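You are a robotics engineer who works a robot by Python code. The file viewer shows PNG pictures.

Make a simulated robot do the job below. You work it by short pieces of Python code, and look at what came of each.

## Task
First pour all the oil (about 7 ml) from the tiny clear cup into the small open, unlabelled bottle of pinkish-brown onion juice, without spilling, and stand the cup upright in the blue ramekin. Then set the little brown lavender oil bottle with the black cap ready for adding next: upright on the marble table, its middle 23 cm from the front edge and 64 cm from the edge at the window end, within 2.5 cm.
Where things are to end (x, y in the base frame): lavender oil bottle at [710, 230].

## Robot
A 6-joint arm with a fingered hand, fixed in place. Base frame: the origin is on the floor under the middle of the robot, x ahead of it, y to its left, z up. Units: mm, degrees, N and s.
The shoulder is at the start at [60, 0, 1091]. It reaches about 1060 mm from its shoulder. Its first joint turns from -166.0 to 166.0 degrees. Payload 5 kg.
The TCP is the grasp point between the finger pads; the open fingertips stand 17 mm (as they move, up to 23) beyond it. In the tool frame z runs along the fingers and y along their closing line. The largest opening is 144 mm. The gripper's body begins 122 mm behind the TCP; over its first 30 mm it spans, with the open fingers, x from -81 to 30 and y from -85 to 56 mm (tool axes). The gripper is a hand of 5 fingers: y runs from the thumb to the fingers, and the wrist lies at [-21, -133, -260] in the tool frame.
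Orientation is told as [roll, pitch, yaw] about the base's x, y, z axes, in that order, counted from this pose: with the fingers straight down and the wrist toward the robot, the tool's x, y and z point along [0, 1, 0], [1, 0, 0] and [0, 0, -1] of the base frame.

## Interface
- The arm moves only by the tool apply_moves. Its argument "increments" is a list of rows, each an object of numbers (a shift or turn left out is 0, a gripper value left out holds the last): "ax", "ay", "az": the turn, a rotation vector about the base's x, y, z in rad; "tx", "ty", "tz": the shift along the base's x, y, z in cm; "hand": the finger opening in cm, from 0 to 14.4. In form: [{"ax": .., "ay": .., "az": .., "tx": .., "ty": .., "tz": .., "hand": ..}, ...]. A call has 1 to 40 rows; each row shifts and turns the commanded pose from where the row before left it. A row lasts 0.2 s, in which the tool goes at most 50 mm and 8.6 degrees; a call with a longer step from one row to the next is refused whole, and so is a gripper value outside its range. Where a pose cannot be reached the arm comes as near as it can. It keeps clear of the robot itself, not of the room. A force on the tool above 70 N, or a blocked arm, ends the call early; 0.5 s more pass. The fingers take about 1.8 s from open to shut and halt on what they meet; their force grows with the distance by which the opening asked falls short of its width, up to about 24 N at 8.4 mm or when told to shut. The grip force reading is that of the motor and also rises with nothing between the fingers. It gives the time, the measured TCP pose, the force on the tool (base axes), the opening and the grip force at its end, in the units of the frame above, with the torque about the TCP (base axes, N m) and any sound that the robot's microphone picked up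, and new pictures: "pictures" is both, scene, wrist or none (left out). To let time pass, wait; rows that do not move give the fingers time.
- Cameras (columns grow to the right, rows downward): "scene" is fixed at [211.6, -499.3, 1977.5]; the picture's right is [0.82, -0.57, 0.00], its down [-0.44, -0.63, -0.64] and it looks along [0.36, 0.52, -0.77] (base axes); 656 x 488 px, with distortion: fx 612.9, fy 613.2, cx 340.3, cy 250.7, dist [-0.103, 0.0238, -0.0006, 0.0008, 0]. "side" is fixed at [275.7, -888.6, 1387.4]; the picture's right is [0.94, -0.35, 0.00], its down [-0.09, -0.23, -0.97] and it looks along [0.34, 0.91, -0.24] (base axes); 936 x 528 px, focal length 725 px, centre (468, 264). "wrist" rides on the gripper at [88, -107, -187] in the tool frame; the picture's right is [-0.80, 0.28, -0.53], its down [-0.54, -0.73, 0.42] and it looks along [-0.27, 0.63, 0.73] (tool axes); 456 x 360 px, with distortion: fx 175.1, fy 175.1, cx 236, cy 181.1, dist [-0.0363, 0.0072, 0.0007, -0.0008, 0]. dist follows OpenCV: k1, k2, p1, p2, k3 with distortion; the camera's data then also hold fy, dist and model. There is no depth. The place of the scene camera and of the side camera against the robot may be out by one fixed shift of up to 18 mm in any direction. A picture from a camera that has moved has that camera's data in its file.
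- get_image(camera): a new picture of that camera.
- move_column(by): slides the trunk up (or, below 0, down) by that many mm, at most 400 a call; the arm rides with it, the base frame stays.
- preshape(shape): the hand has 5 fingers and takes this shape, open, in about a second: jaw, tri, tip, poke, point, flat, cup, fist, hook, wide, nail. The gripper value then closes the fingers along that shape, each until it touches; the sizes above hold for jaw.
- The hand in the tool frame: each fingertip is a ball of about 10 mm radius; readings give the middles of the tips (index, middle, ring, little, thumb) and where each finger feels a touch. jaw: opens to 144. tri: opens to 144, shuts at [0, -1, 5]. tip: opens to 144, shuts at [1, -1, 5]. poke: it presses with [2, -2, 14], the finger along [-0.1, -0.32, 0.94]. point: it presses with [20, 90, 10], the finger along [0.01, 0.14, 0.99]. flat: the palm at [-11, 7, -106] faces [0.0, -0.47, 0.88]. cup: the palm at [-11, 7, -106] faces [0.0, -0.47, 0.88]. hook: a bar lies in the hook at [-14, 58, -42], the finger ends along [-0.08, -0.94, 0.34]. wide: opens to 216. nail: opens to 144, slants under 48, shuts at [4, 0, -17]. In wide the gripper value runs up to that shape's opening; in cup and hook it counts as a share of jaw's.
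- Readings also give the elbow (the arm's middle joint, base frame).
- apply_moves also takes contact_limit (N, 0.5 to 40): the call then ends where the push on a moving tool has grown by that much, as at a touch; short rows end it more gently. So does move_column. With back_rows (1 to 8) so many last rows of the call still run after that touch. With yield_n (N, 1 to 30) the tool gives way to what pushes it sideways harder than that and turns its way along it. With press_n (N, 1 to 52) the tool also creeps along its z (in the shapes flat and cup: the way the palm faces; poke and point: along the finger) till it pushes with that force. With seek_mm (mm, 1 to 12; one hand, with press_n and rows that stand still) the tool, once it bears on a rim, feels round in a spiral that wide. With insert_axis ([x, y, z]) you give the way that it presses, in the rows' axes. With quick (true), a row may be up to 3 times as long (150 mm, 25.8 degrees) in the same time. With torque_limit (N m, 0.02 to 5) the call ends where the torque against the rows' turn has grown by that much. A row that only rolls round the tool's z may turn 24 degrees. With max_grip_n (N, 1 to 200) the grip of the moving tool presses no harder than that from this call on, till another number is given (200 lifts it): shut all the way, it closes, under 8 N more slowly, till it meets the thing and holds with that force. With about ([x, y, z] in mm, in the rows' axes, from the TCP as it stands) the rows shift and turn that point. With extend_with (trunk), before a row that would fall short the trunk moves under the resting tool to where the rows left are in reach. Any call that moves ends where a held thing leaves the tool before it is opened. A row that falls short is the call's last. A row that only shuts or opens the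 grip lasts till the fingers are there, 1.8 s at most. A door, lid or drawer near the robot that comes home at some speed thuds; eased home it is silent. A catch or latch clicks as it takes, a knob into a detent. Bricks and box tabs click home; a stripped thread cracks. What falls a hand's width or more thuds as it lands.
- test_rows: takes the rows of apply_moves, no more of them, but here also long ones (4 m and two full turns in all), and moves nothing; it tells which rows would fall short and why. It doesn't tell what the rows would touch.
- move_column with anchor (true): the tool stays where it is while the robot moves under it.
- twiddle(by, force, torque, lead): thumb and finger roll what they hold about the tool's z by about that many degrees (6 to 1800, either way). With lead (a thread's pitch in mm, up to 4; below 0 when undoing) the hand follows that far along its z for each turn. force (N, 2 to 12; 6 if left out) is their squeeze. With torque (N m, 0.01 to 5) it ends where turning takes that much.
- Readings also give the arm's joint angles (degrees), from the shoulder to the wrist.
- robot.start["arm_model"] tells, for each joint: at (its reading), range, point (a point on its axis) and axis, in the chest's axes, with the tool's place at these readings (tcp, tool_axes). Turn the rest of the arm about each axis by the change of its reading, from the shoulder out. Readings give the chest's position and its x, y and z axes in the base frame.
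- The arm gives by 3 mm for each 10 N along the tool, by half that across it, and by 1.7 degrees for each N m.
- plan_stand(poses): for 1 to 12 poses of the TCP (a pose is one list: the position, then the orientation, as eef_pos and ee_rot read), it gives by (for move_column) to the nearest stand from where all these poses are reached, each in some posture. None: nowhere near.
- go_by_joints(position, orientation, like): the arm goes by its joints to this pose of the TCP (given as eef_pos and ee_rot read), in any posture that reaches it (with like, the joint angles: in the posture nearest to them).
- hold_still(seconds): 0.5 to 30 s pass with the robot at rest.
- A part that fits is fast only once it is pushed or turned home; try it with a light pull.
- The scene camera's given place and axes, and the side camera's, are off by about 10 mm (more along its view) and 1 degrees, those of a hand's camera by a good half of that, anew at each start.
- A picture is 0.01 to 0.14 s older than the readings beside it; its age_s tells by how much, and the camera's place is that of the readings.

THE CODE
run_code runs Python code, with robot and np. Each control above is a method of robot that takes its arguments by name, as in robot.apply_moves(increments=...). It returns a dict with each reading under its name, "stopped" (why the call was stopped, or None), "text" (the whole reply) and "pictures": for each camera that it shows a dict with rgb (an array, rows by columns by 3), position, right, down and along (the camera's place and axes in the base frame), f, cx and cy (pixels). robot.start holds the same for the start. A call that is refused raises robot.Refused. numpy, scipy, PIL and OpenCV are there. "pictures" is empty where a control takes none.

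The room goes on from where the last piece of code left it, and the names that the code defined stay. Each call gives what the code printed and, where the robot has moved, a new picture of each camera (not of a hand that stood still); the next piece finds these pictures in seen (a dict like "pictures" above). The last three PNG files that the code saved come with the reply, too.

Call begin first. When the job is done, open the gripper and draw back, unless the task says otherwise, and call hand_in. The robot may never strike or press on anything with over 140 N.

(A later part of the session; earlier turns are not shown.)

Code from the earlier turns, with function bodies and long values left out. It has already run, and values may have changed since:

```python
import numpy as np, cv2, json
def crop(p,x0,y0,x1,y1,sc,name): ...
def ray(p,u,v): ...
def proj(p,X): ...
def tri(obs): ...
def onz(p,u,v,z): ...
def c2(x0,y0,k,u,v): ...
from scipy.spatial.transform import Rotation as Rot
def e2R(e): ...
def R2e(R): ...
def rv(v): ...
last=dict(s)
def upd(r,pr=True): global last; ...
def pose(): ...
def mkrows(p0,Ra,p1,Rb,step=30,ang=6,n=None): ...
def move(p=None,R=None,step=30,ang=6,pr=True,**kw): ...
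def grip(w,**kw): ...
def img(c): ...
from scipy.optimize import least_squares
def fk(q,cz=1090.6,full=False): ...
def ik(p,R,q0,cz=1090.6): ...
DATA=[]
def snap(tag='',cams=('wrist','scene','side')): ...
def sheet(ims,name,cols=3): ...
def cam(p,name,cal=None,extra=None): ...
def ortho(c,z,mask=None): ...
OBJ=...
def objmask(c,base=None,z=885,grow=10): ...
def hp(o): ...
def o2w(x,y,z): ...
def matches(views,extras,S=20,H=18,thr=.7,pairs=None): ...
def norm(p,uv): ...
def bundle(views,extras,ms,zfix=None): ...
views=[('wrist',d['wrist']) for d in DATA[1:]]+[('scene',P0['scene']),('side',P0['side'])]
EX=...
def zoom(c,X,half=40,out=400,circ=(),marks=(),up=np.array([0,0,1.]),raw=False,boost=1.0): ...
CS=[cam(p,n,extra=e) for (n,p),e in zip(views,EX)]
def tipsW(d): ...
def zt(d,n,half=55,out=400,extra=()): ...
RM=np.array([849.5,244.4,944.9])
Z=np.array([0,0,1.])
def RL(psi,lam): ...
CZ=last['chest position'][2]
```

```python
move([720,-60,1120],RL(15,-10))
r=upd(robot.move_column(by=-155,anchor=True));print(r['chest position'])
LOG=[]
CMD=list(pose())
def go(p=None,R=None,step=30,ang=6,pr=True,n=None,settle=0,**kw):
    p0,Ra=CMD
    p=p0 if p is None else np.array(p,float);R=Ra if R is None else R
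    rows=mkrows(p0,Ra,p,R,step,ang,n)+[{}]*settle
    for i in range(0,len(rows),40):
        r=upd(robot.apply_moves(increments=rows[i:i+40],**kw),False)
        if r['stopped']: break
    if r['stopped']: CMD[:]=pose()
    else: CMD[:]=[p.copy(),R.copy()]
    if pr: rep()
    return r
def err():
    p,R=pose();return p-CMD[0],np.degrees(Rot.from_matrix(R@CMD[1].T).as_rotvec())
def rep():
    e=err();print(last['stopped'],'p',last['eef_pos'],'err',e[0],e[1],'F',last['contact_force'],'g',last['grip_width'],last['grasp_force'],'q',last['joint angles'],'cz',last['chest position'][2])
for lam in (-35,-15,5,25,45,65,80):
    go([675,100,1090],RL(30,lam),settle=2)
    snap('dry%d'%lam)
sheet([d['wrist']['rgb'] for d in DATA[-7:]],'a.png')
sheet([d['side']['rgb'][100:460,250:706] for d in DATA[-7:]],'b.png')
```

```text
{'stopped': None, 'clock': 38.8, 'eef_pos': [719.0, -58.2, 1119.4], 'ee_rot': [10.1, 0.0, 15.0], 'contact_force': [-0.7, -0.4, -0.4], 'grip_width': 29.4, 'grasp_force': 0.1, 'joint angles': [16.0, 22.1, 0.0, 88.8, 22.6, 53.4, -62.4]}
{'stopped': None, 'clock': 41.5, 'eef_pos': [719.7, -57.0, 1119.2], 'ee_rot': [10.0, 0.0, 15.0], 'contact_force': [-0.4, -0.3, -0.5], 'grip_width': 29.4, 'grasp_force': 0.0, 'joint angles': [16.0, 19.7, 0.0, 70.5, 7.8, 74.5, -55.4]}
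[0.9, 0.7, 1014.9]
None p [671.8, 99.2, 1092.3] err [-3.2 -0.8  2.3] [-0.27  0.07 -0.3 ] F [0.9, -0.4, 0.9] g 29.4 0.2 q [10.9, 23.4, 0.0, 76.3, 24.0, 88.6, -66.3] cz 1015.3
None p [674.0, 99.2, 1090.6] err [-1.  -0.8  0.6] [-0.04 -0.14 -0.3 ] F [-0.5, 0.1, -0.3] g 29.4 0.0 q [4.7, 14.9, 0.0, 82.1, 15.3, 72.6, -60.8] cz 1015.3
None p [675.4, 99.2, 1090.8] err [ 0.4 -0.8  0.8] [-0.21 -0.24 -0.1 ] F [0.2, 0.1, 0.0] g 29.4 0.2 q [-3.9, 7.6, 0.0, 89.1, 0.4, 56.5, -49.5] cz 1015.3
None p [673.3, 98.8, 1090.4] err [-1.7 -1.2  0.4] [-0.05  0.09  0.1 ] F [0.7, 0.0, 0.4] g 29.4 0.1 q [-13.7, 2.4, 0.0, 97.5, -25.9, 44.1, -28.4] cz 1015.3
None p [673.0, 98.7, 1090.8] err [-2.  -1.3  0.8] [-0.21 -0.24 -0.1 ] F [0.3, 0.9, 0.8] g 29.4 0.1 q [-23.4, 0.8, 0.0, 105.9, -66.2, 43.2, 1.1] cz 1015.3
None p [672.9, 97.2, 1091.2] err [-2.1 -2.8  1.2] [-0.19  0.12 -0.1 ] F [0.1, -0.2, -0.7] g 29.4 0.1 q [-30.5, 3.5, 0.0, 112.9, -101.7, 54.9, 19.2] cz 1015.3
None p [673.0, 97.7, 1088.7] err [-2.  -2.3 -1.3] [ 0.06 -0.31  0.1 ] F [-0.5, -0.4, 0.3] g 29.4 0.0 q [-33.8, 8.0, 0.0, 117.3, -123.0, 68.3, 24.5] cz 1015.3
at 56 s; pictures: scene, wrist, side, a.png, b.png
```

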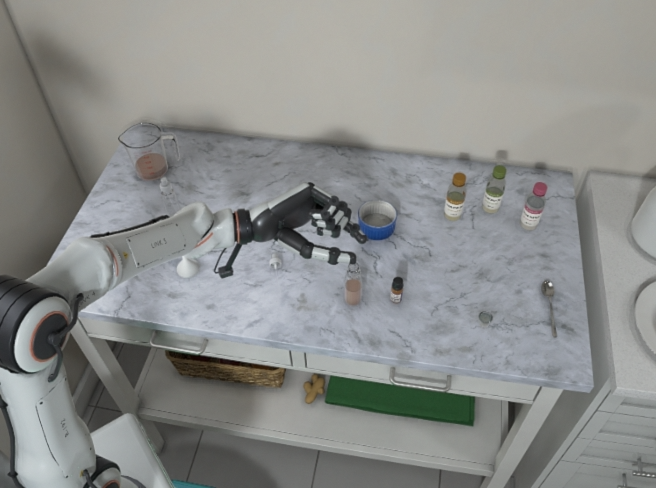

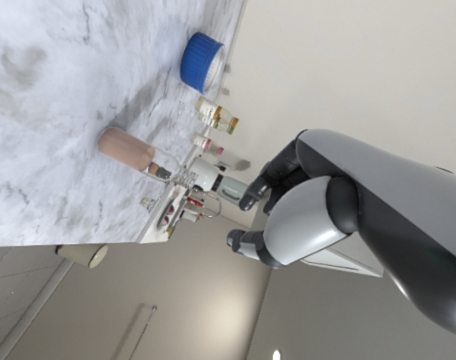

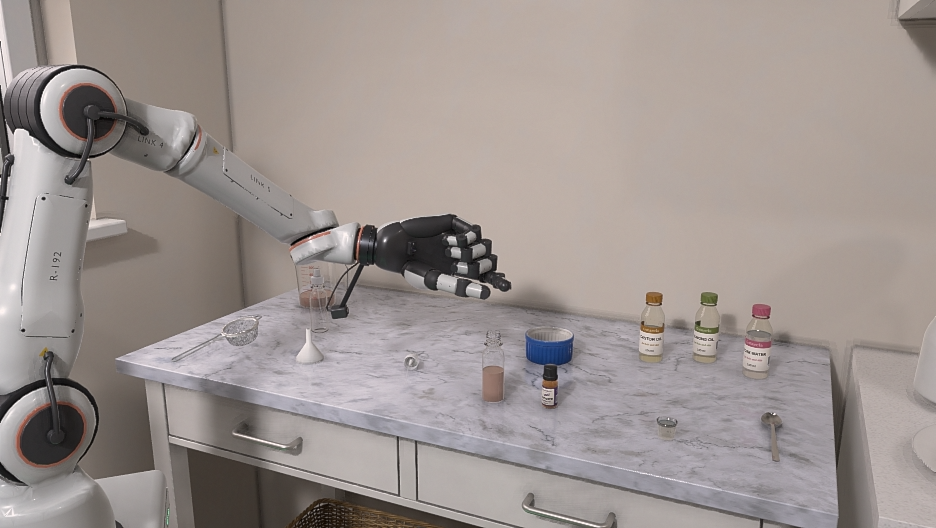

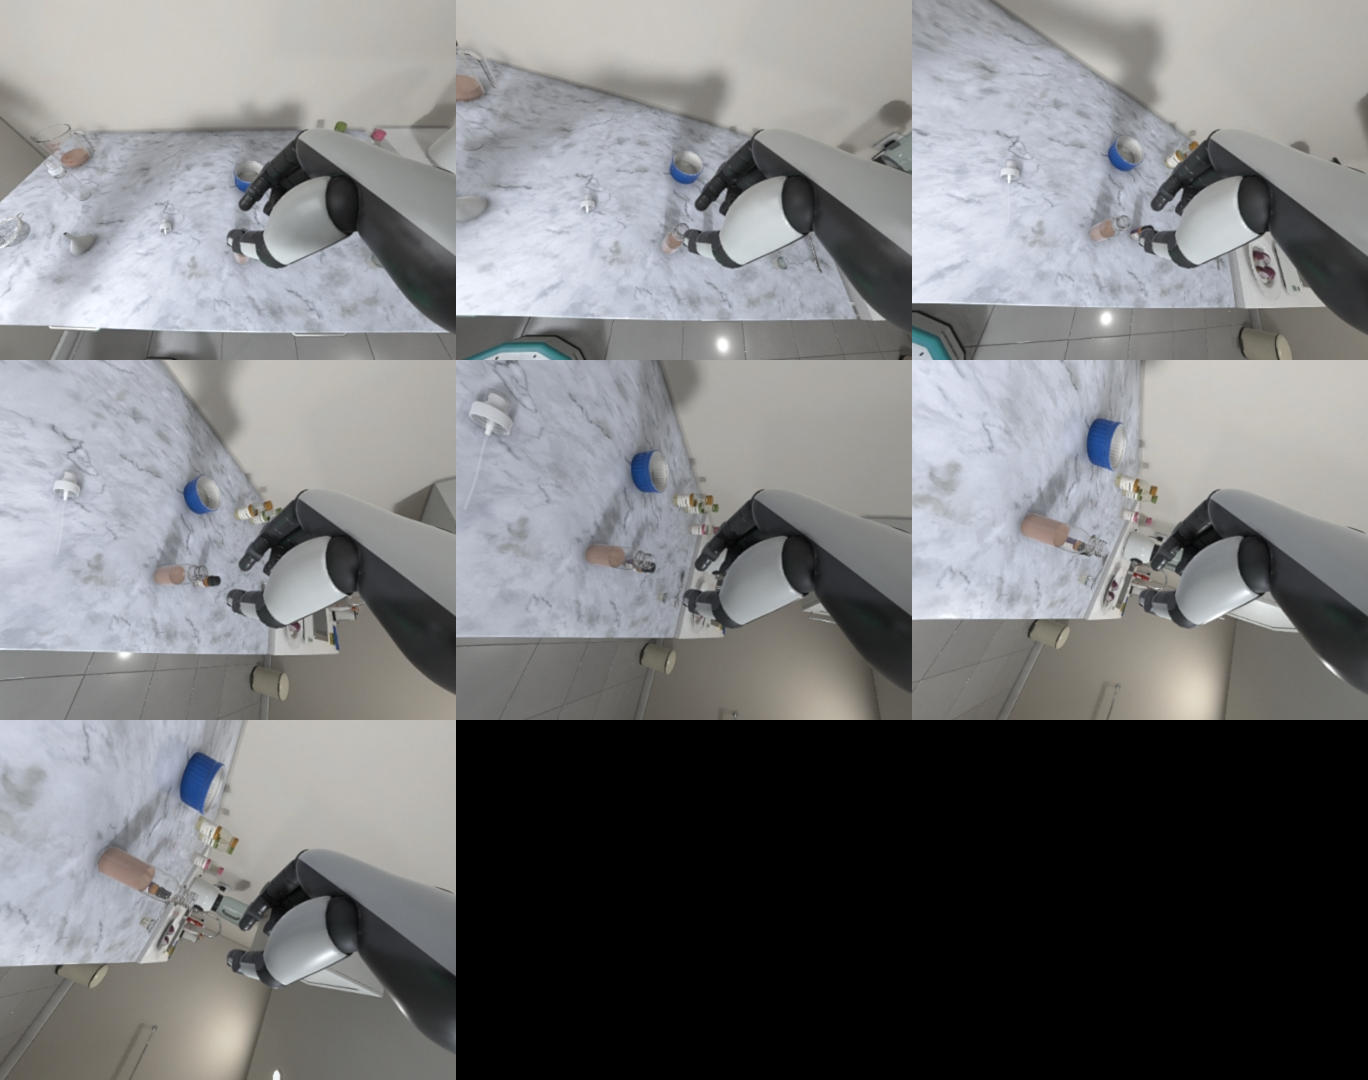

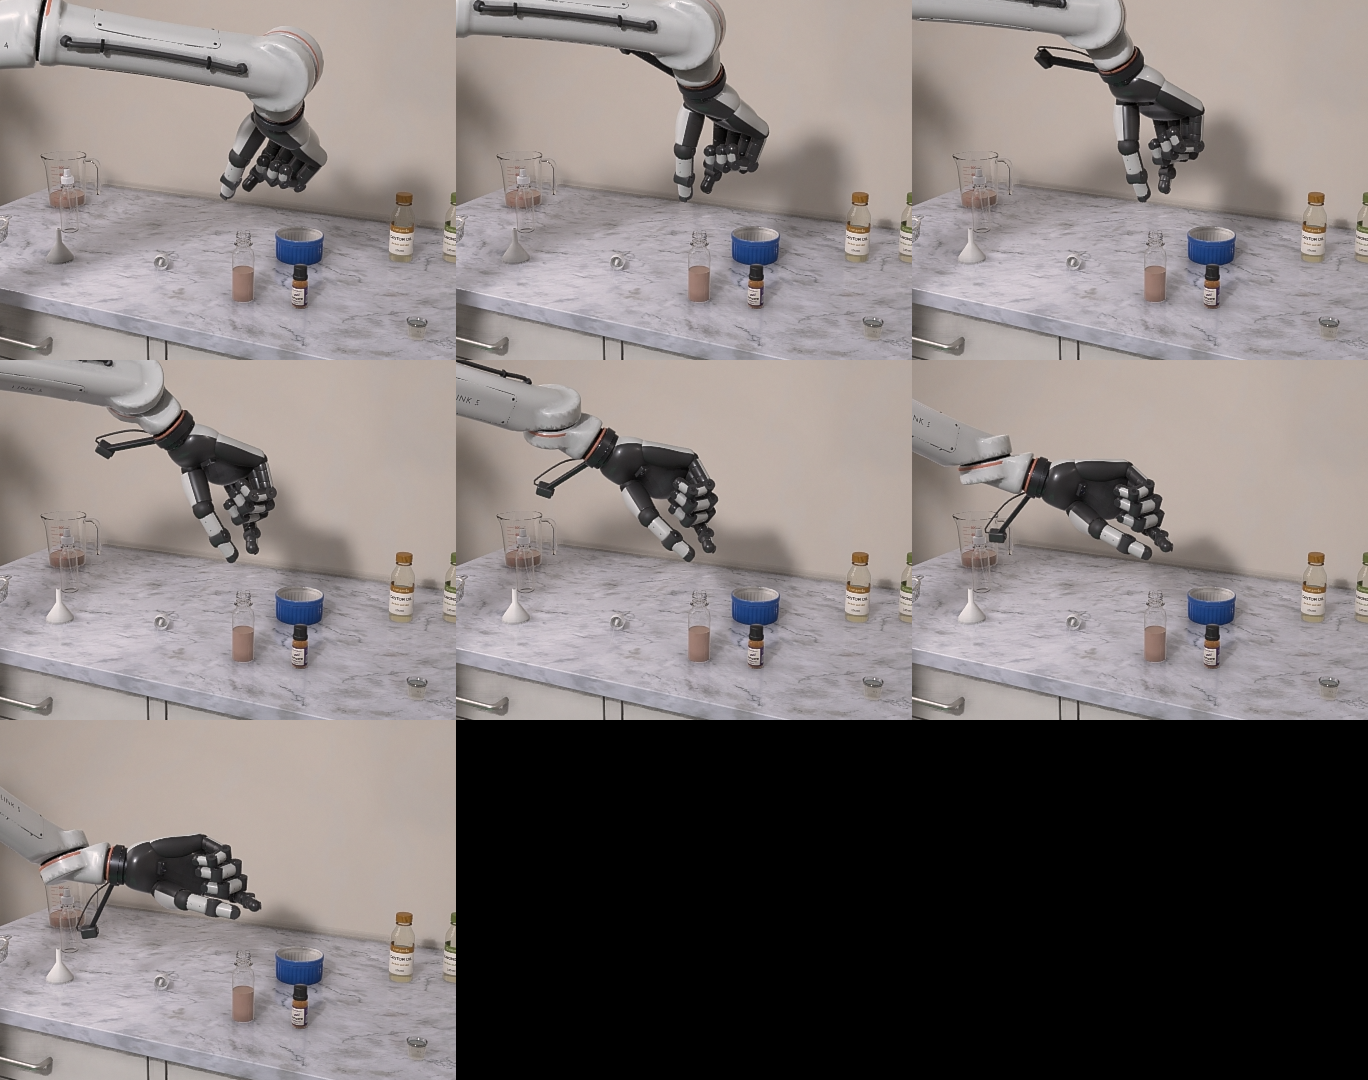

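```python
CMD[0]=CMD[0]+np.array([-1.6,-1.4,.7])
go([675,100,1090],RL(30,0))
go([790,-150,1030],RL(0,-20))
go([790,-170,960],RL(0,-35),settle=2);snap('pre')
SM=np.full((488,656),255,np.uint8)
cv2.fillPoly(SM,[np.array([[0,270],[140,240],[200,250],[275,285],[350,275],[420,310],[425,380],[0,488]])],0)
new=[d for d in DATA if d['tag'].startswith('dry')][:6]+[DATA[-1]]
views=views[:10]+[('wrist',d['wrist']) for d in new]+views[-2:]
EX=np.r_[EX[:10],np.zeros((len(new),6)),EX[-2:]]
OBJ[3]=((865,-98),22,30)
for S in (6,4):
    ms=matches(views,EX,S=S,thr=.75);ms=ms[::2];CAL,EX=bundle(views,EX,ms)
print(EX)
```

```text
None p [674.6, 98.1, 1090.5] err [-0.4 -1.9  0.5] [ 0.05 -0.09 -0.1 ] F [0.6, 0.2, 0.7] g 29.4 0.1 q [-1.4, 9.3, 0.0, 87.4, 5.4, 60.3, -53.3] cz 1015.3
None p [793.6, -148.0, 1029.0] err [ 3.6  2.  -1. ] [-0.  -0.3 -0.1] F [0.2, -0.2, -1.2] g 29.4 0.1 q [23.2, 35.5, 0.0, 62.0, 17.4, 66.9, -47.9] cz 1017.5
None p [788.5, -170.8, 959.3] err [-1.5 -0.8 -0.7] [-0.1 -0.2 -0.2] F [-0.1, -0.5, 0.1] g 29.4 0.0 q [29.7, 44.9, 0.0, 61.5, 32.0, 72.7, -59.0] cz 1017.5
4443 median 0.25085246429600705 [(531, 0.3), (303, 0.2), (310, 0.2), (291, 0.2), (343, 0.2), (626, 0.2), (546, 0.2), (717, 0.3), (499, 0.3), (267, 0.2), (618, 0.3), (656, 0.3), (586, 0.2), (459, 0.2), (346, 0.4), (113, 0.4), (289, 0.3), (805, 0.2), (581, 0.3)]
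{'wrist': array([-8.7 ,  0.65,  0.74, -0.21,  0.15,  0.55]), 'scene': array([11.45, -0.32, 19.12,  0.33,  0.23,  0.67]), 'side': array([-2.31,  2.02, -3.64,  0.39, -0.22, -0.08]), 'z': np.float64(900.3239177017896)} [0.41 0.44 0.6  0.06 0.04 0.06 1.45 1.2  2.06 0.05 0.06 0.05 1.28 0.61 1.9  0.02 0.07 0.02 0.51]
5054 median 0.21684021840823064 [(568, 0.2), (366, 0.2), (379, 0.2), (347, 0.2), (403, 0.2), (657, 0.2), (592, 0.2), (798, 0.3), (578, 0.2), (327, 0.2), (709, 0.2), (726, 0.2), (652, 0.2), (540, 0.2), (410, 0.2), (180, 0.2), (367, 0.2), (825, 0.2), (684, 0.3)]
{'wrist': array([-8.76,  0.58,  0.78, -0.2 ,  0.15,  0.55]), 'scene': array([11.68,  0.09, 19.16,  0.35,  0.22,  0.67]), 'side': array([-2.62,  1.98, -3.65,  0.4 , -0.2 , -0.08]), 'z': np.float64(900.3670507768071)} [0.39 0.42 0.58 0.05 0.04 0.06 1.36 1.1  1.99 0.05 0.06 0.05 1.18 0.56 1.82 0.02 0.06 0.02 0.49]
[[ 0.76  0.38  0.45  0.11  0.03 -0.02]
 [ 0.28 -0.11  0.06  0.01  0.01  0.03]
 [-0.39  0.01  0.58  0.1  -0.01 -0.05]
 [-0.25  0.07  0.43 -0.07 -0.07 -0.02]
 [-0.34  0.25 -0.43 -0.01  0.09  0.05]
 [-0.81 -1.1   0.83  0.08 -0.01  0.02]
 [-0.12 -0.63  0.21  0.05 -0.01 -0.1 ]
 [ 0.18 -0.12 -0.82  0.06 -0.02  0.01]
 [-1.13 -0.54  0.85  0.   -0.1   0.08]
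 [ 0.02 -0.1  -0.76 -0.02  0.1  -0.05]
 [ 1.35  0.66  0.24 -0.   -0.06 -0.01]
 [ 0.75  0.54  0.06 -0.03 -0.    0.02]
 [ 0.37 -0.49 -0.23 -0.04 -0.01 -0.02]
 [-0.35 -0.5   0.07 -0.03 -0.07  0.01]
 [-0.04  0.73 -0.71 -0.05 -0.04 -0.01]
 [-0.19  0.58 -0.31 -0.04 -0.05 -0.02]
 [-0.12  0.36 -0.49  0.08  0.03  0.07]
 [ 0.    0.   -0.    0.    0.   -0.  ]
 [-0.   -0.   -0.    0.   -0.    0.  ]]
at 64 s; pictures: scene, wrist, side
```

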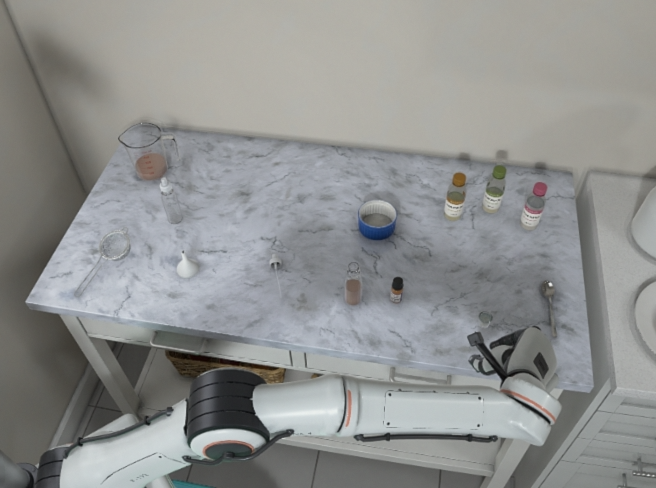

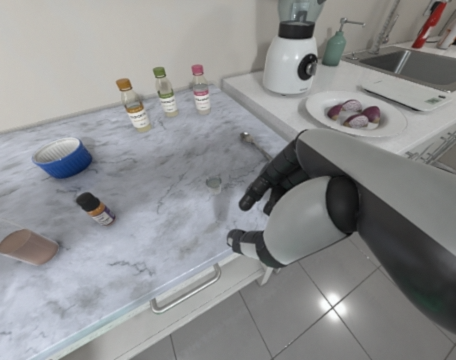

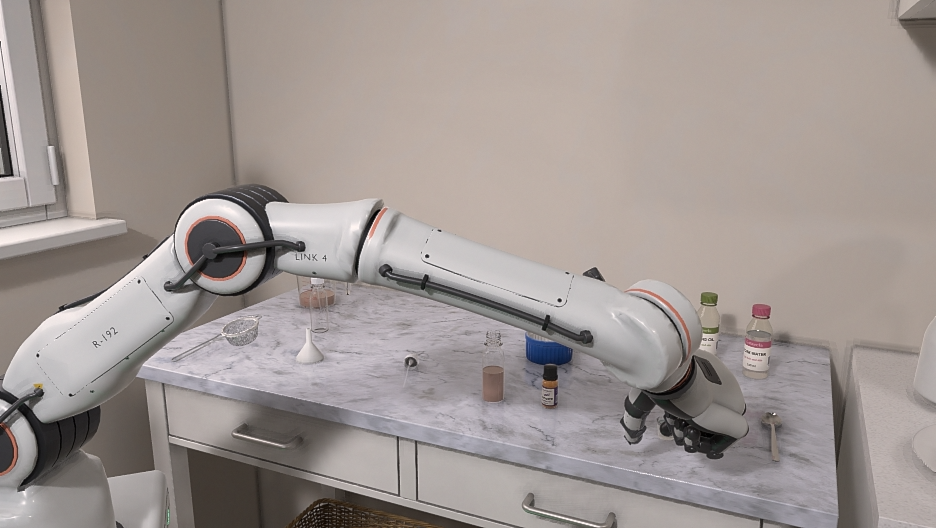

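```python
CS=[cam(p,n,extra=e) for (n,p),e in zip(views,EX)]
from scipy.optimize import minimize
from scipy.ndimage import map_coordinates
def ringfit(cs,x0):
    Gs=[]
    for c in cs:
        im,v=zoom(c,x0[:3],30,200,raw=True);g=cv2.cvtColor(im,cv2.COLOR_RGB2GRAY).astype(np.float32)
        Gs.append((v,cv2.GaussianBlur(g,(0,0),1.5)-cv2.GaussianBlur(g,(0,0),7)))
    t=np.linspace(0,2*np.pi,60,endpoint=False)
    def f(x):
        X=x[:3]+x[3]*np.c_[np.cos(t),np.sin(t),0*t]
        return sum(map_coordinates(g,proj(v,X).T[::-1],order=1).mean() for v,g in Gs)
    r=minimize(f,x0,method='Nelder-Mead',options=dict(initial_simplex=np.r_[[x0],x0+np.eye(4)*1.0],xatol=.02))
    return r.x
bm=ringfit([CS[i] for i in (2,3,4,5,7,8,9,12,13,17)],np.array([682,109,1013,10.]));print(bm)
cr=ringfit([CS[i] for i in (1,2,3,4,7,9,16,17,18)],np.array([865.5,-98.6,925,13.]));print(cr)
sheet([zoom(CS[i],bm[:3],30,400,circ=[(bm[:3],bm[3])]) for i in (2,3,4,9,13,14,15,17,18)],'a.png')
sheet([zoom(CS[i],cr[:3]-[0,0,10],30,400,circ=[(cr[:3],cr[3]),(np.r_[cr[:2],900],11)],boost=1.5) for i in (1,2,9,16,17,18)],'b.png')
```

```text
[ 682.18  108.15 1013.74    9.9 ]
[864.95 -98.54 925.85  12.92]
at 64 s; pictures: a.png, b.png
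```

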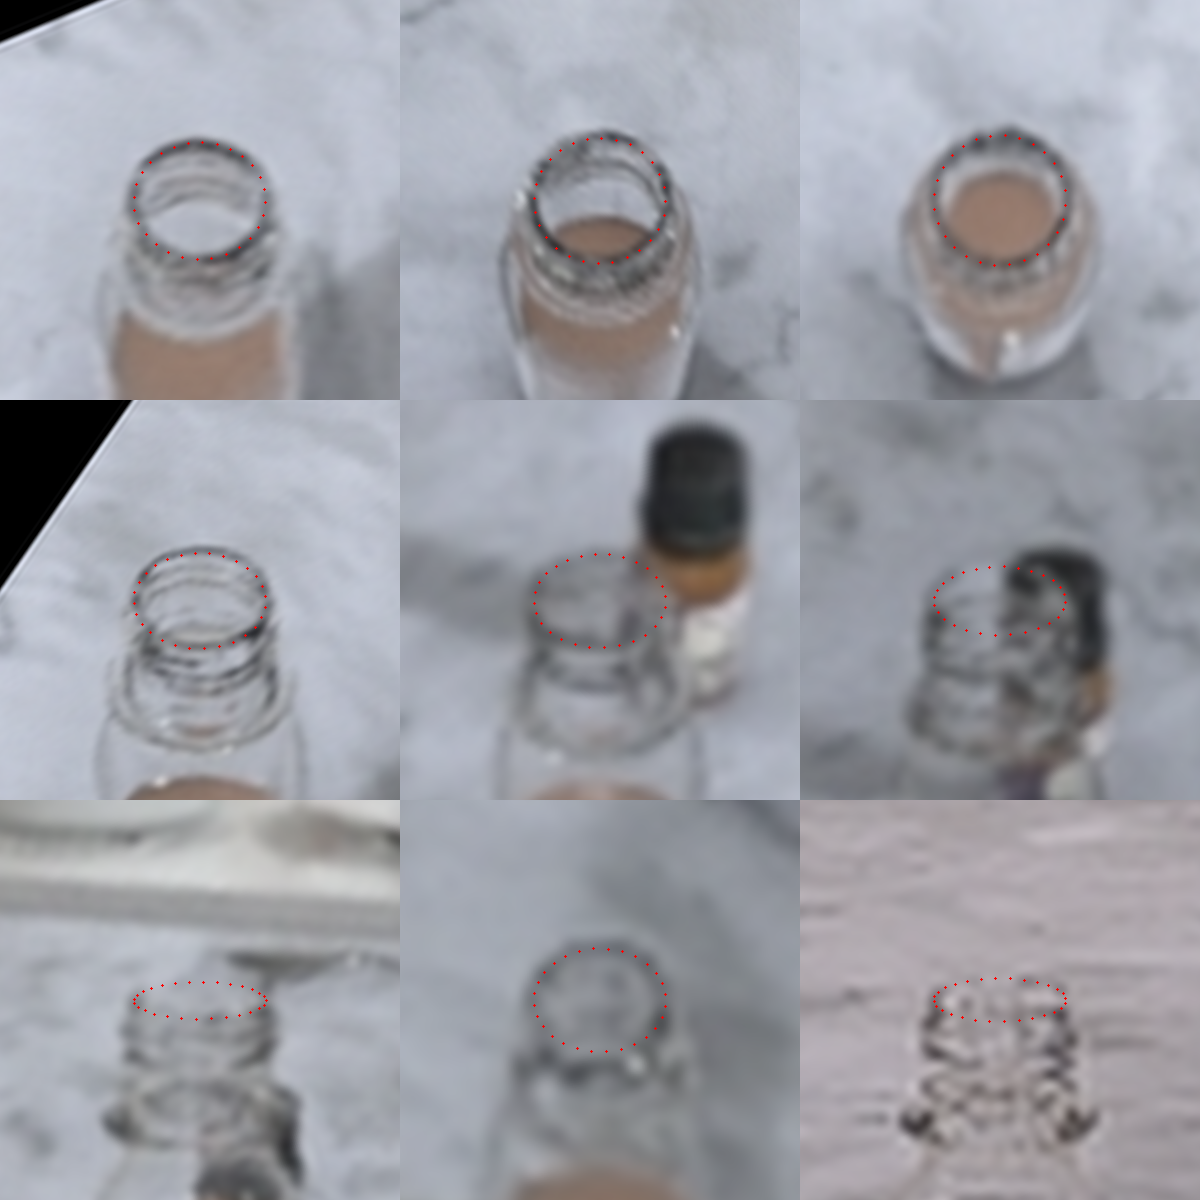

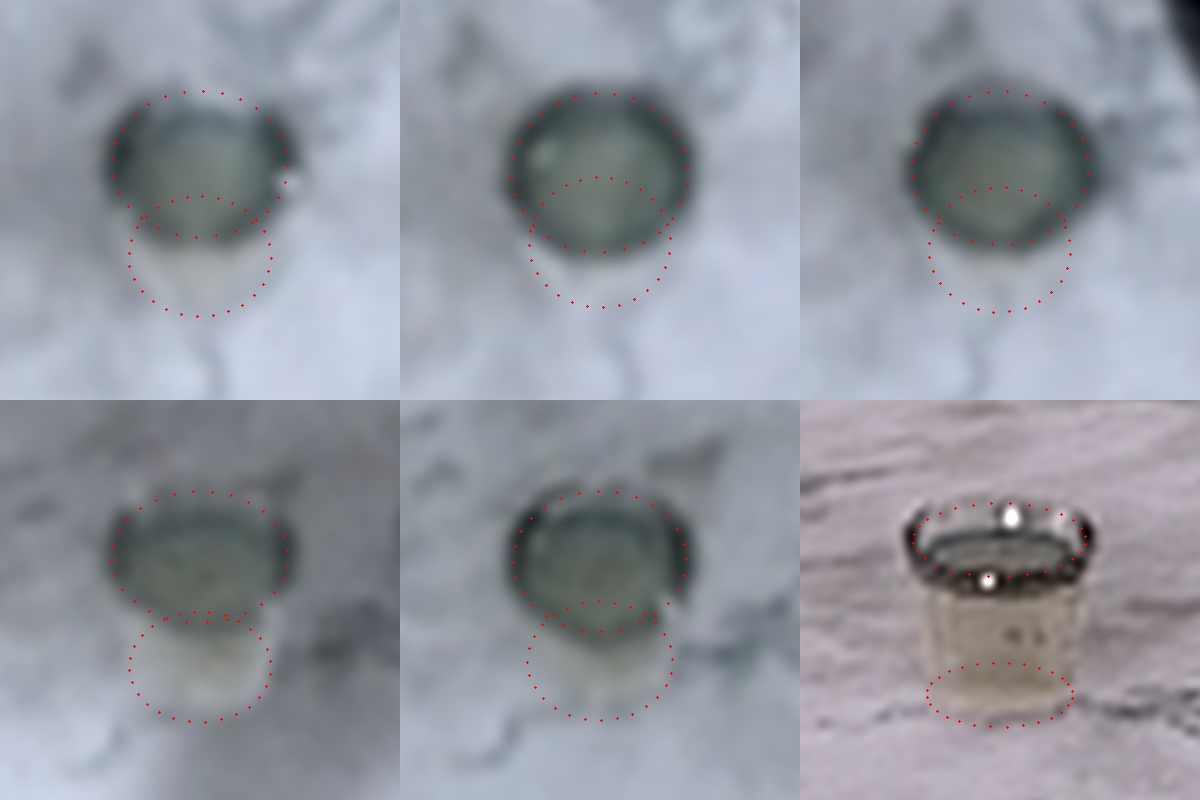

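```python
CUP=np.array([865.,-98.5,900]);MOUTH=np.array([682.2,108.2,1014.])
grip(46);print(last['fingertips'])
GP=np.array([0.6,-0.8,4.9])
Rg=RL(0,-35)
go(CUP+[0,0,60]-Rg@GP,Rg,step=20,settle=2)
go(CUP+[0,0,38]-Rg@GP,Rg,step=8,settle=2,contact_limit=3)
def mid(d=None):
    if d is None: p,R=pose();T=np.array(last['fingertips'])
    else: p,R,T=d['p'],d['R'],d['tips']
    return p+R@((T[0]+T[4])/2)
def look(X,circ=(),half=50,tag='',name='a.png',out=460,boost=1.4,marks=()):
    d=snap(tag);T=tipsW(d)[[0,4]];ims=[]
    for n in ('wrist','side','scene'):
        c=cam(d[n],n)
        ims.append(zoom(c,X,half,out,circ=[(t,10,(t-c['position'])/np.linalg.norm(t-c['position'])) for t in T]+list(circ),boost=boost,marks=marks))
    sheet(ims,name);print('mid',mid(d));return d
d=look(CUP+[0,0,25],[(CUP+[0,0,26],14)],half=70)
```

```text
{'stopped': None, 'clock': 64.7, 'eef_pos': [788.5, -170.8, 959.4], 'ee_rot': [34.9, -0.2, -0.2], 'contact_force': [0.0, -1.2, -0.5], 'grip_width': 44.5, 'grasp_force': 0.1, 'joint angles': [29.7, 44.8, 0.0, 61.5, 32.0, 72.6, -59.0]}
[[0.0, 31.8, 5.9], [-11.7, -4.5, -67.1], [-35.1, -9.6, -78.6], [-52.4, -12.8, -87.4], [0.0, -33.4, 4.0]]
None p [867.1, -100.9, 963.9] err [1.3  0.9  0.23] [-0.1  0.  -0.1] F [-0.5, -0.5, 1.5] g 44.5 0.1 q [21.7, 54.3, 0.0, 44.4, 28.0, 71.6, -46.2] cz 1017.5
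None p [865.2, -103.4, 941.5] err [-0.6  -1.6  -0.17] [-0.1 -0.1 -0.1] F [1.0, -0.1, 0.4] g 44.5 0.1 q [21.9, 54.8, 0.0, 46.9, 30.2, 69.3, -48.1] cz 1017.5
mid [ 864.41 -100.47  937.44]
at 69 s; pictures: scene, wrist, side, a.png
```

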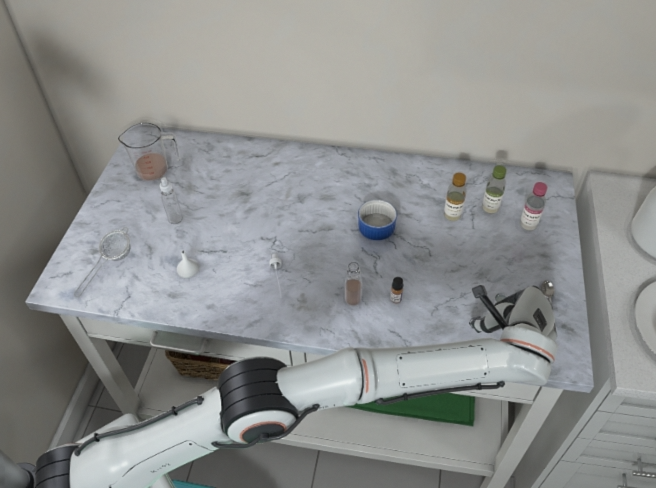

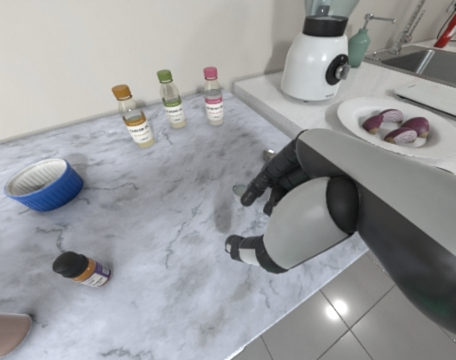

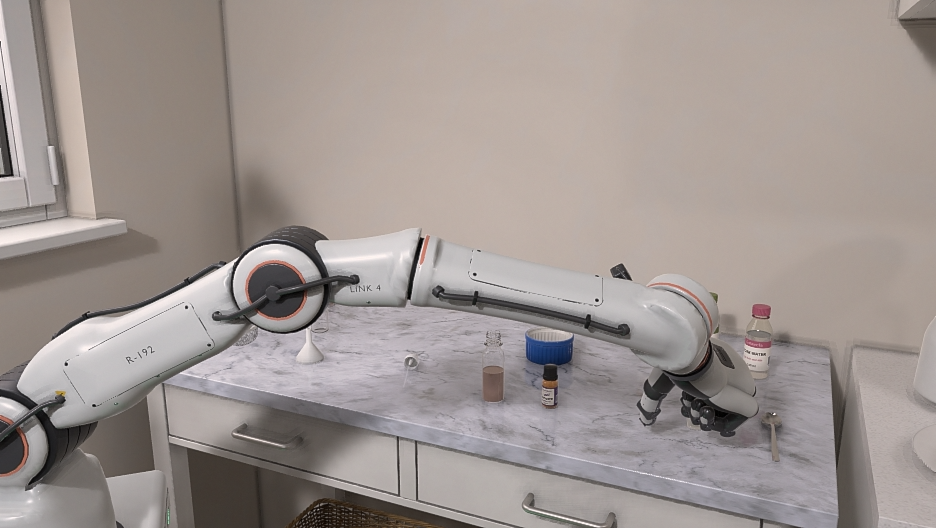

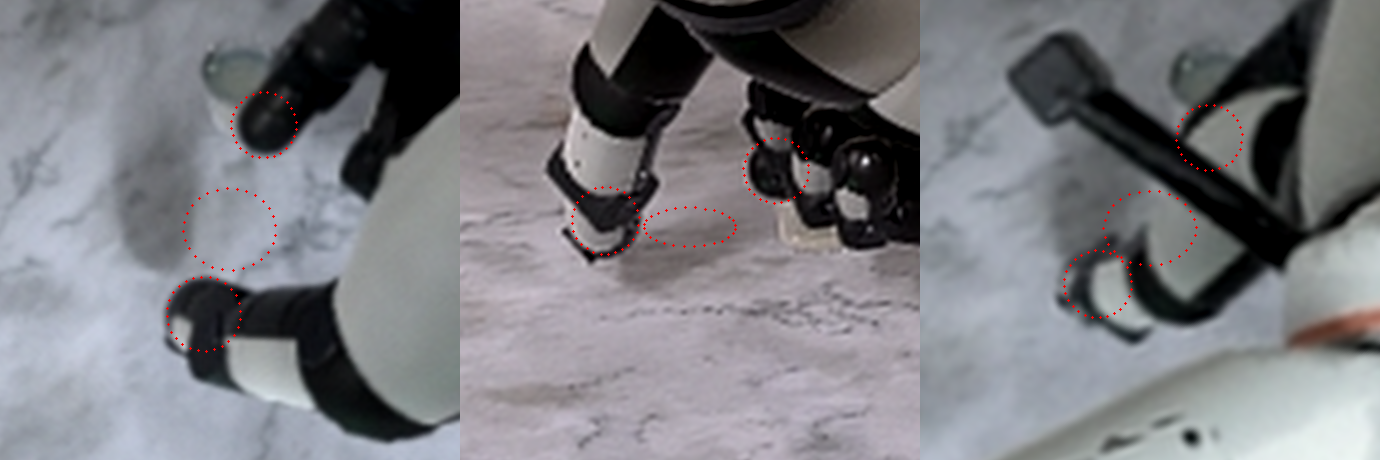

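```python
print(last['text'])
for n,(u,v) in (('wrist',(235,72)),('scene',(1203-920,72))):
    im,vv=zoom(cam(d[n],n),CUP+[0,0,25],70,460,raw=True);print(n,onz(vv,u,v,925))
C2=onz(vv,u,v,925)
sheet([zoom(cam(dd[n],n),C2-[0,0,10],70,460,boost=1.5) for dd in (DATA[-2],DATA[-1]) for n in ('wrist','side','scene')],'a.png')
```

```text
clock: 68.6
eef_pos: [865.2, -103.3, 941.5]
ee_rot: [34.9, -0.1, -0.1]
contact_force: [0.2, 0.6, -0.4]
mean force: [0.04, 0.29, -0.2]
torque: [-0.01, 0.01, 0.03]
grip_width: 44.5
grasp_force: 0.1
shape: tip
fingertips: [[0.0, 31.8, 5.9], [-11.7, -4.5, -67.1], [-35.1, -9.6, -78.6], [-52.4, -12.8, -87.4], [0.0, -33.4, 4.0]]
joint angles: [21.9, 54.8, 0.0, 46.9, 30.2, 69.3, -48.1]
elbow: [346.1, -117.9, 1189.7]
trunk travel left (down, up): [-425.0, 165.0]
chest position: [2.0, 0.2, 1017.5]
chest axes: [[1.0, 0.0, -0.0018], [0.0, 1.0, 0.0003], [0.0018, -0.0003, 1.0]]
wrist [923.18 -83.3  925.  ]
scene [925.45 -80.5  925.  ]
at 69 s; pictures: a.png
```

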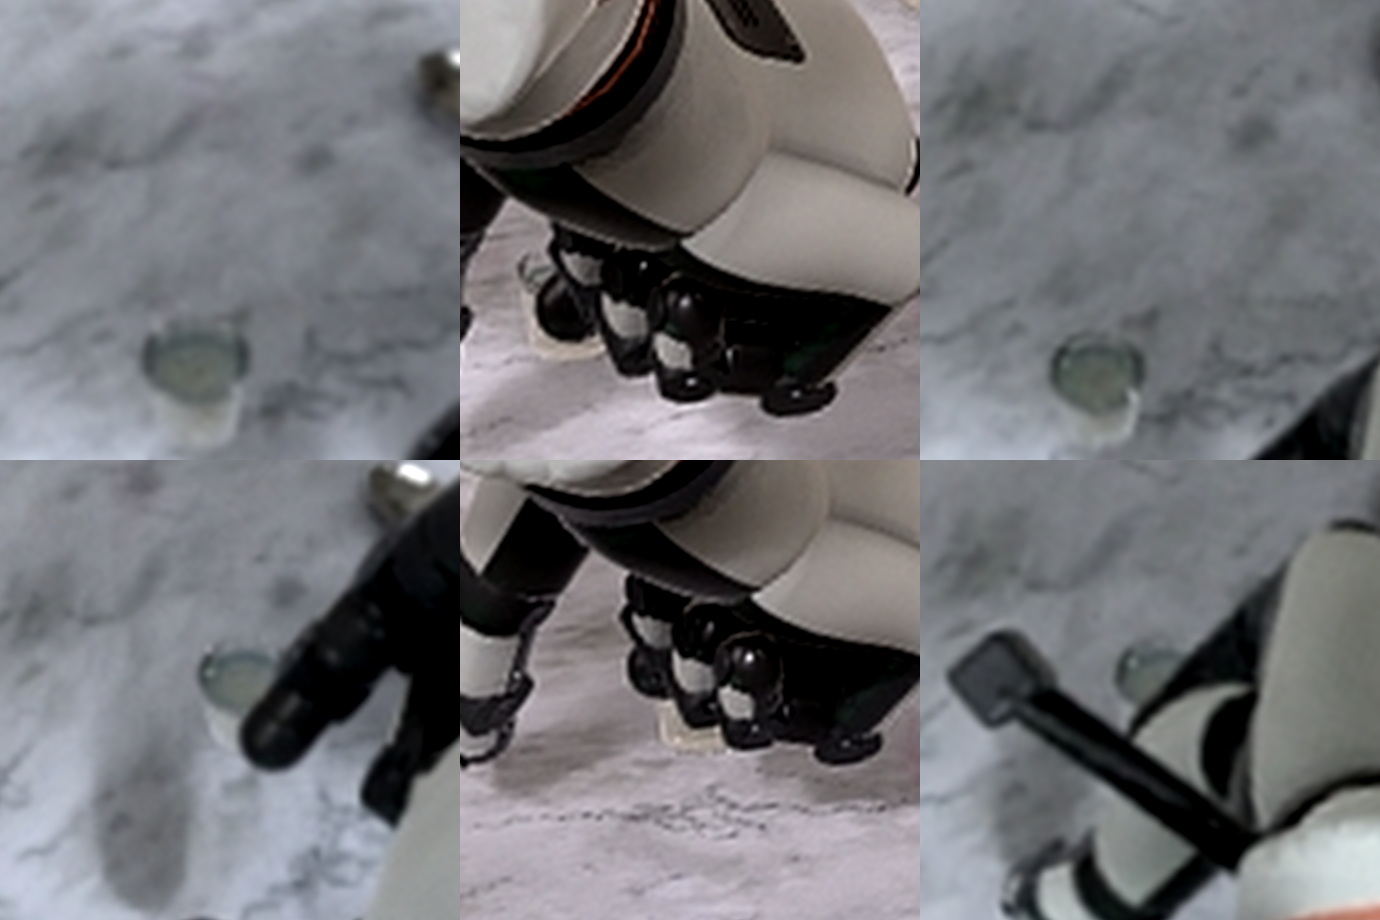

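```python
go(CMD[0]+[0,0,60],step=15)
go([780,-110,1010],RL(0,-5),settle=2);d1=snap('re1')
go([830,-150,1000],RL(0,-10),settle=2);d2=snap('re2')
cs=[cam(dd[n],n) for dd in (d1,d2) for n in ('wrist','side','scene')]
sheet([zoom(c,[924,-82,915],35,400,boost=1.5,circ=[([924,-82,926],13)]) for c in cs],'a.png')
sheet([zoom(c,[890,-90,905],90,460,boost=1.5) for c in cs[:3]+[CS[9],CS[18],CS[17]]],'b.png')
```

```text
None p [867.1, -101.2, 999.2] err [ 1.3   0.6  -2.47] [-0.2 -0.1 -0.1] F [-0.1, 0.1, 0.4] g 44.5 0.0 q [21.7, 54.0, 0.0, 40.0, 24.9, 75.4, -43.6] cz 1017.5
None p [779.8, -107.3, 1009.0] err [-0.2  2.7 -1. ] [0.1 0.1 0.1] F [-0.3, -0.3, -0.2] g 44.2 0.0 q [14.7, 26.9, 0.0, 75.1, 4.9, 51.5, -35.9] cz 1017.5
None p [830.8, -149.5, 998.1] err [ 0.8  0.5 -1.9] [ 0.2 -0.1 -0.2] F [0.3, 0.7, 1.1] g 44.2 0.1 q [18.8, 40.4, 0.0, 56.2, 8.0, 61.0, -41.3] cz 1017.5
at 74 s; pictures: scene, wrist, side, a.png, b.png
```

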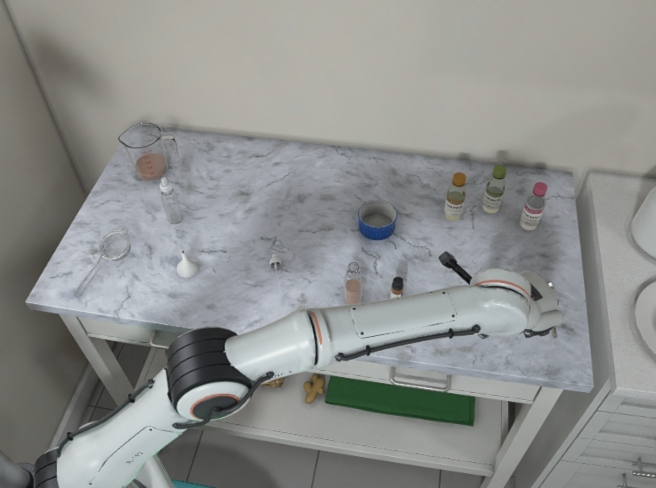

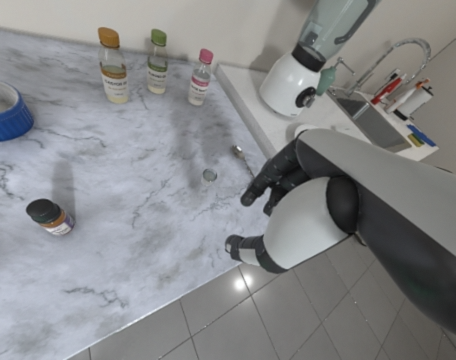

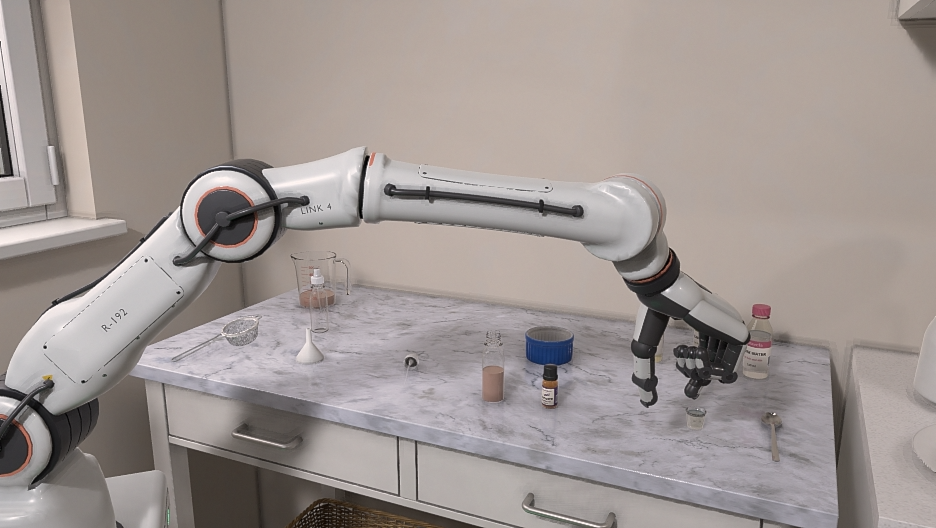

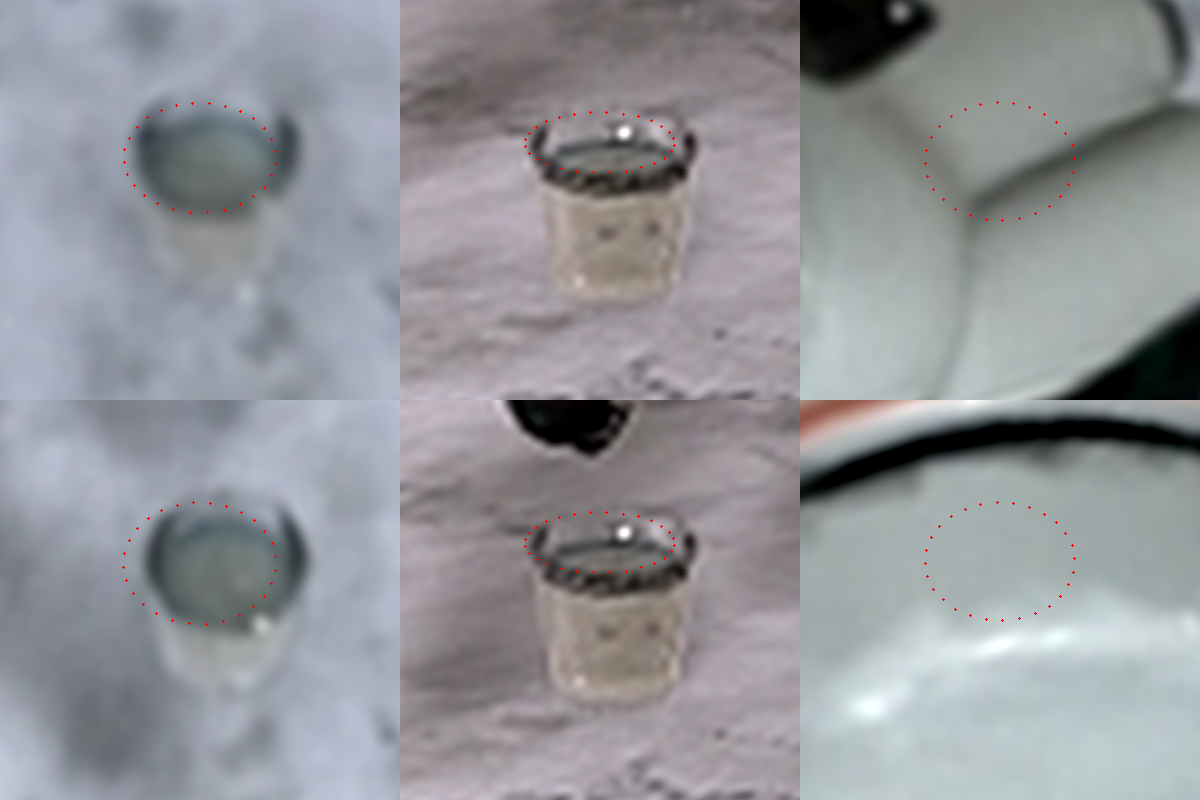

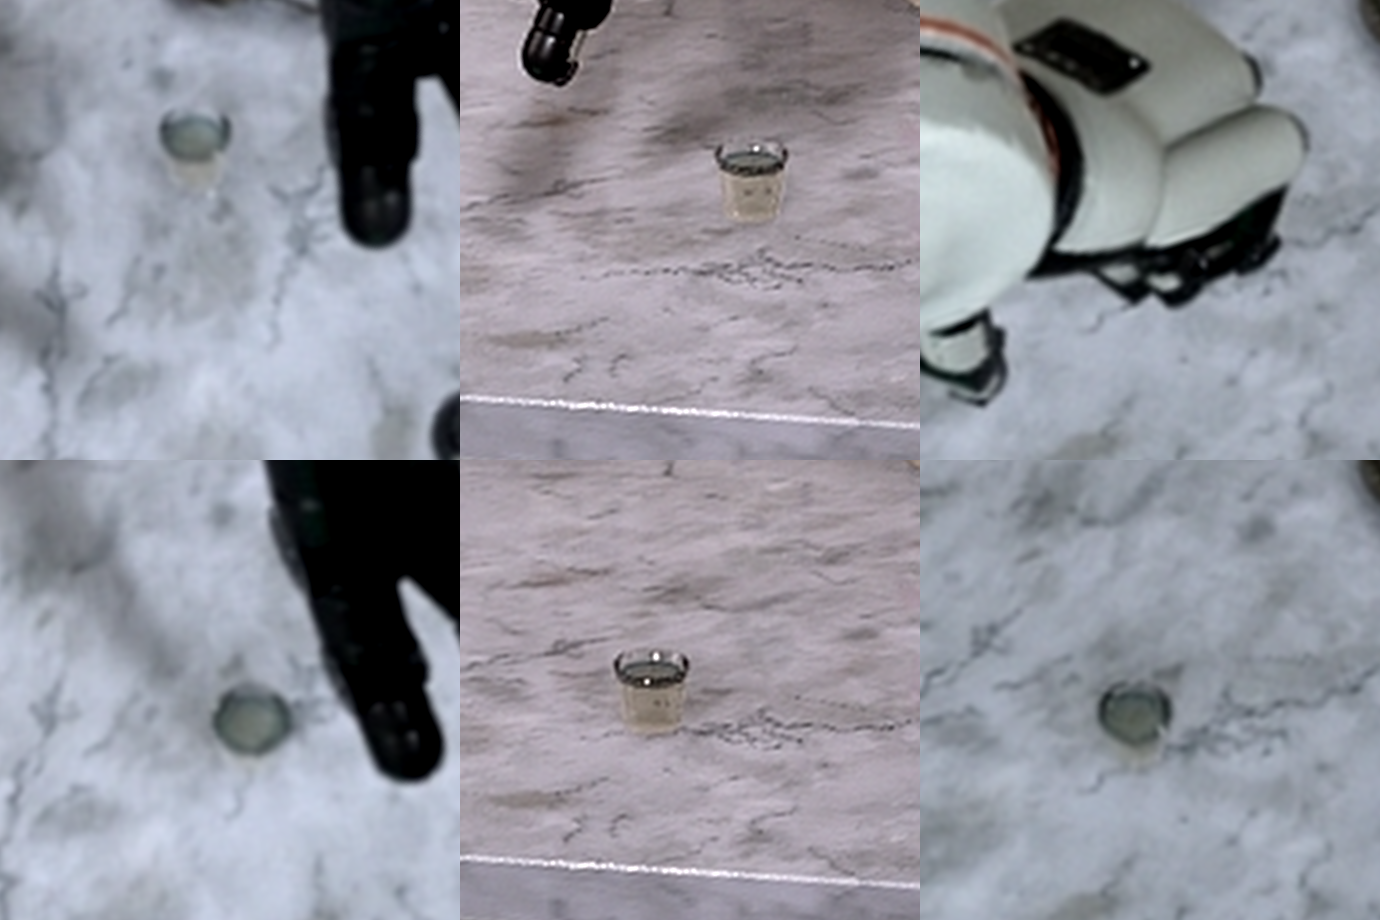

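```python
OBJ.append(((925,-85),20,30))
REF=[(views[i],EX[i]) for i in (2,3,4,5,7,9,11,12,17)]
def register(w,pr=True):
    vw=[v for v,e in REF]+[('wrist',w)];ex=[e for v,e in REF];k=len(REF);x=np.zeros(6)
    cs=[cam(p,n,extra=e) for (n,p),e in REF]
    for it in range(2):
        ms=matches(vw,ex+[x],S=5,thr=.72,pairs=lambda i,j:j==k)
        if len(ms)<15: print('few matches',len(ms));return cam(w,'wrist'),np.zeros(6)
        X=np.array([onz(cs[m[0]],*m[2],CAL['z']) for m in ms]);A=norm(w,[m[3] for m in ms])
        def res(x):
            c=cam(w,'wrist',extra=x);dd=A@np.stack([c['right'],c['down'],c['along']],0);o=c['position']
            return (o+dd*((CAL['z']-o[2])/dd[:,2])[:,None]-X)[:,:2]
        def f(x):
            r=res(x);n=np.linalg.norm(r,axis=1,keepdims=True)+1e-9
            return np.r_[(r/n*np.sqrt(np.log1p(n**2))).ravel(),x/[.8,.8,.8,.15,.15,.15]]
        x=least_squares(f,x).x
    if pr: print('reg',len(ms),round(float(np.median(np.linalg.norm(res(x),axis=1))),2),x)
    return cam(w,'wrist',extra=x),x
w1,_=register(d1['wrist']);w2,_=register(d2['wrist'])
cs=[w1,w2,cam(d1['side'],'side'),cam(d2['side'],'side')]
cr=ringfit(cs,np.array([925.5,-85,925.5,13.]));print(cr)
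sheet([zoom(c,cr[:3]-[0,0,10],30,400,boost=1.5,circ=[(np.r_[cr[:2],925.5],13.5),(np.r_[cr[:2],900],10.7)]) for c in cs[:3]],'a.png')
CZ=last['chest position'][2]
for psi in (0,-10,-20):
    print(psi,ik(np.array([925,-88,920.]),RL(psi,-35),[22,55,0,47,30,69,-48],CZ))
```

```text
reg 378 0.23 [ 0.9  -0.11 -1.19  0.01  0.02 -0.04]
reg 387 0.2 [-0.23  1.14  0.33  0.06 -0.01 -0.03]
[924.78 -85.06 925.7   13.46]
0 (array([ 19.13,  76.16,   0.  ,  11.76,  21.55,  77.29, -37.4 ]), np.float64(9.831427974044928))
-10 (array([ 17.99,  61.74,   0.  ,  37.87,  28.13,  59.21, -31.46]), np.float64(9.25710615873857e-13))
-20 (array([ 16.24,  53.15,   0.  ,  53.17,  31.36,  44.07, -21.71]), np.float64(4.989880346996556e-13))
at 74 s; pictures: a.png
```

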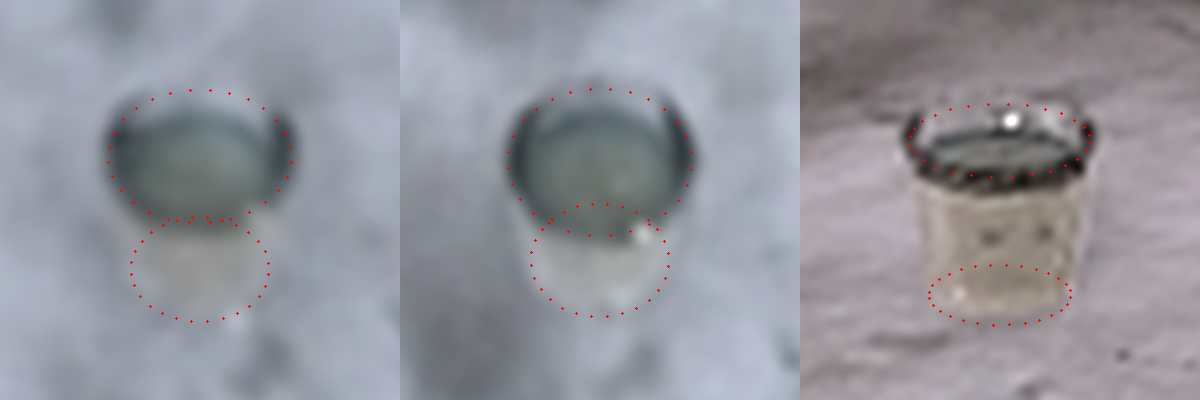

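```python
CUP=np.array([924.8,-85.1,900])
Rg=RL(-17,-35)
go(CUP+[0,0,110]-Rg@GP,Rg,step=20,settle=2)
go(CUP+[0,0,48]-Rg@GP,Rg,step=10,settle=2)
d=look(CUP+[0,0,25],[(CUP+[0,0,26],14)],half=70)
```

```text
None p [925.5, -87.8, 1013.8] err [0.9  0.69 0.13] [ 0.22  0.04 -0.  ] F [-1.2, 0.1, 0.2] g 44.2 0.0 q [16.8, 53.1, 0.0, 39.7, 20.5, 59.1, -17.7] cz 1017.6
None p [924.1, -86.0, 950.8] err [-0.5   2.49 -0.87] [ 0.19 -0.06  0.  ] F [-0.6, 0.0, -0.4] g 44.2 0.2 q [16.8, 53.1, 0.0, 48.4, 28.1, 50.9, -22.7] cz 1017.5
mid [924.17 -83.14 946.45]
at 78 s; pictures: scene, wrist, side, a.png
```

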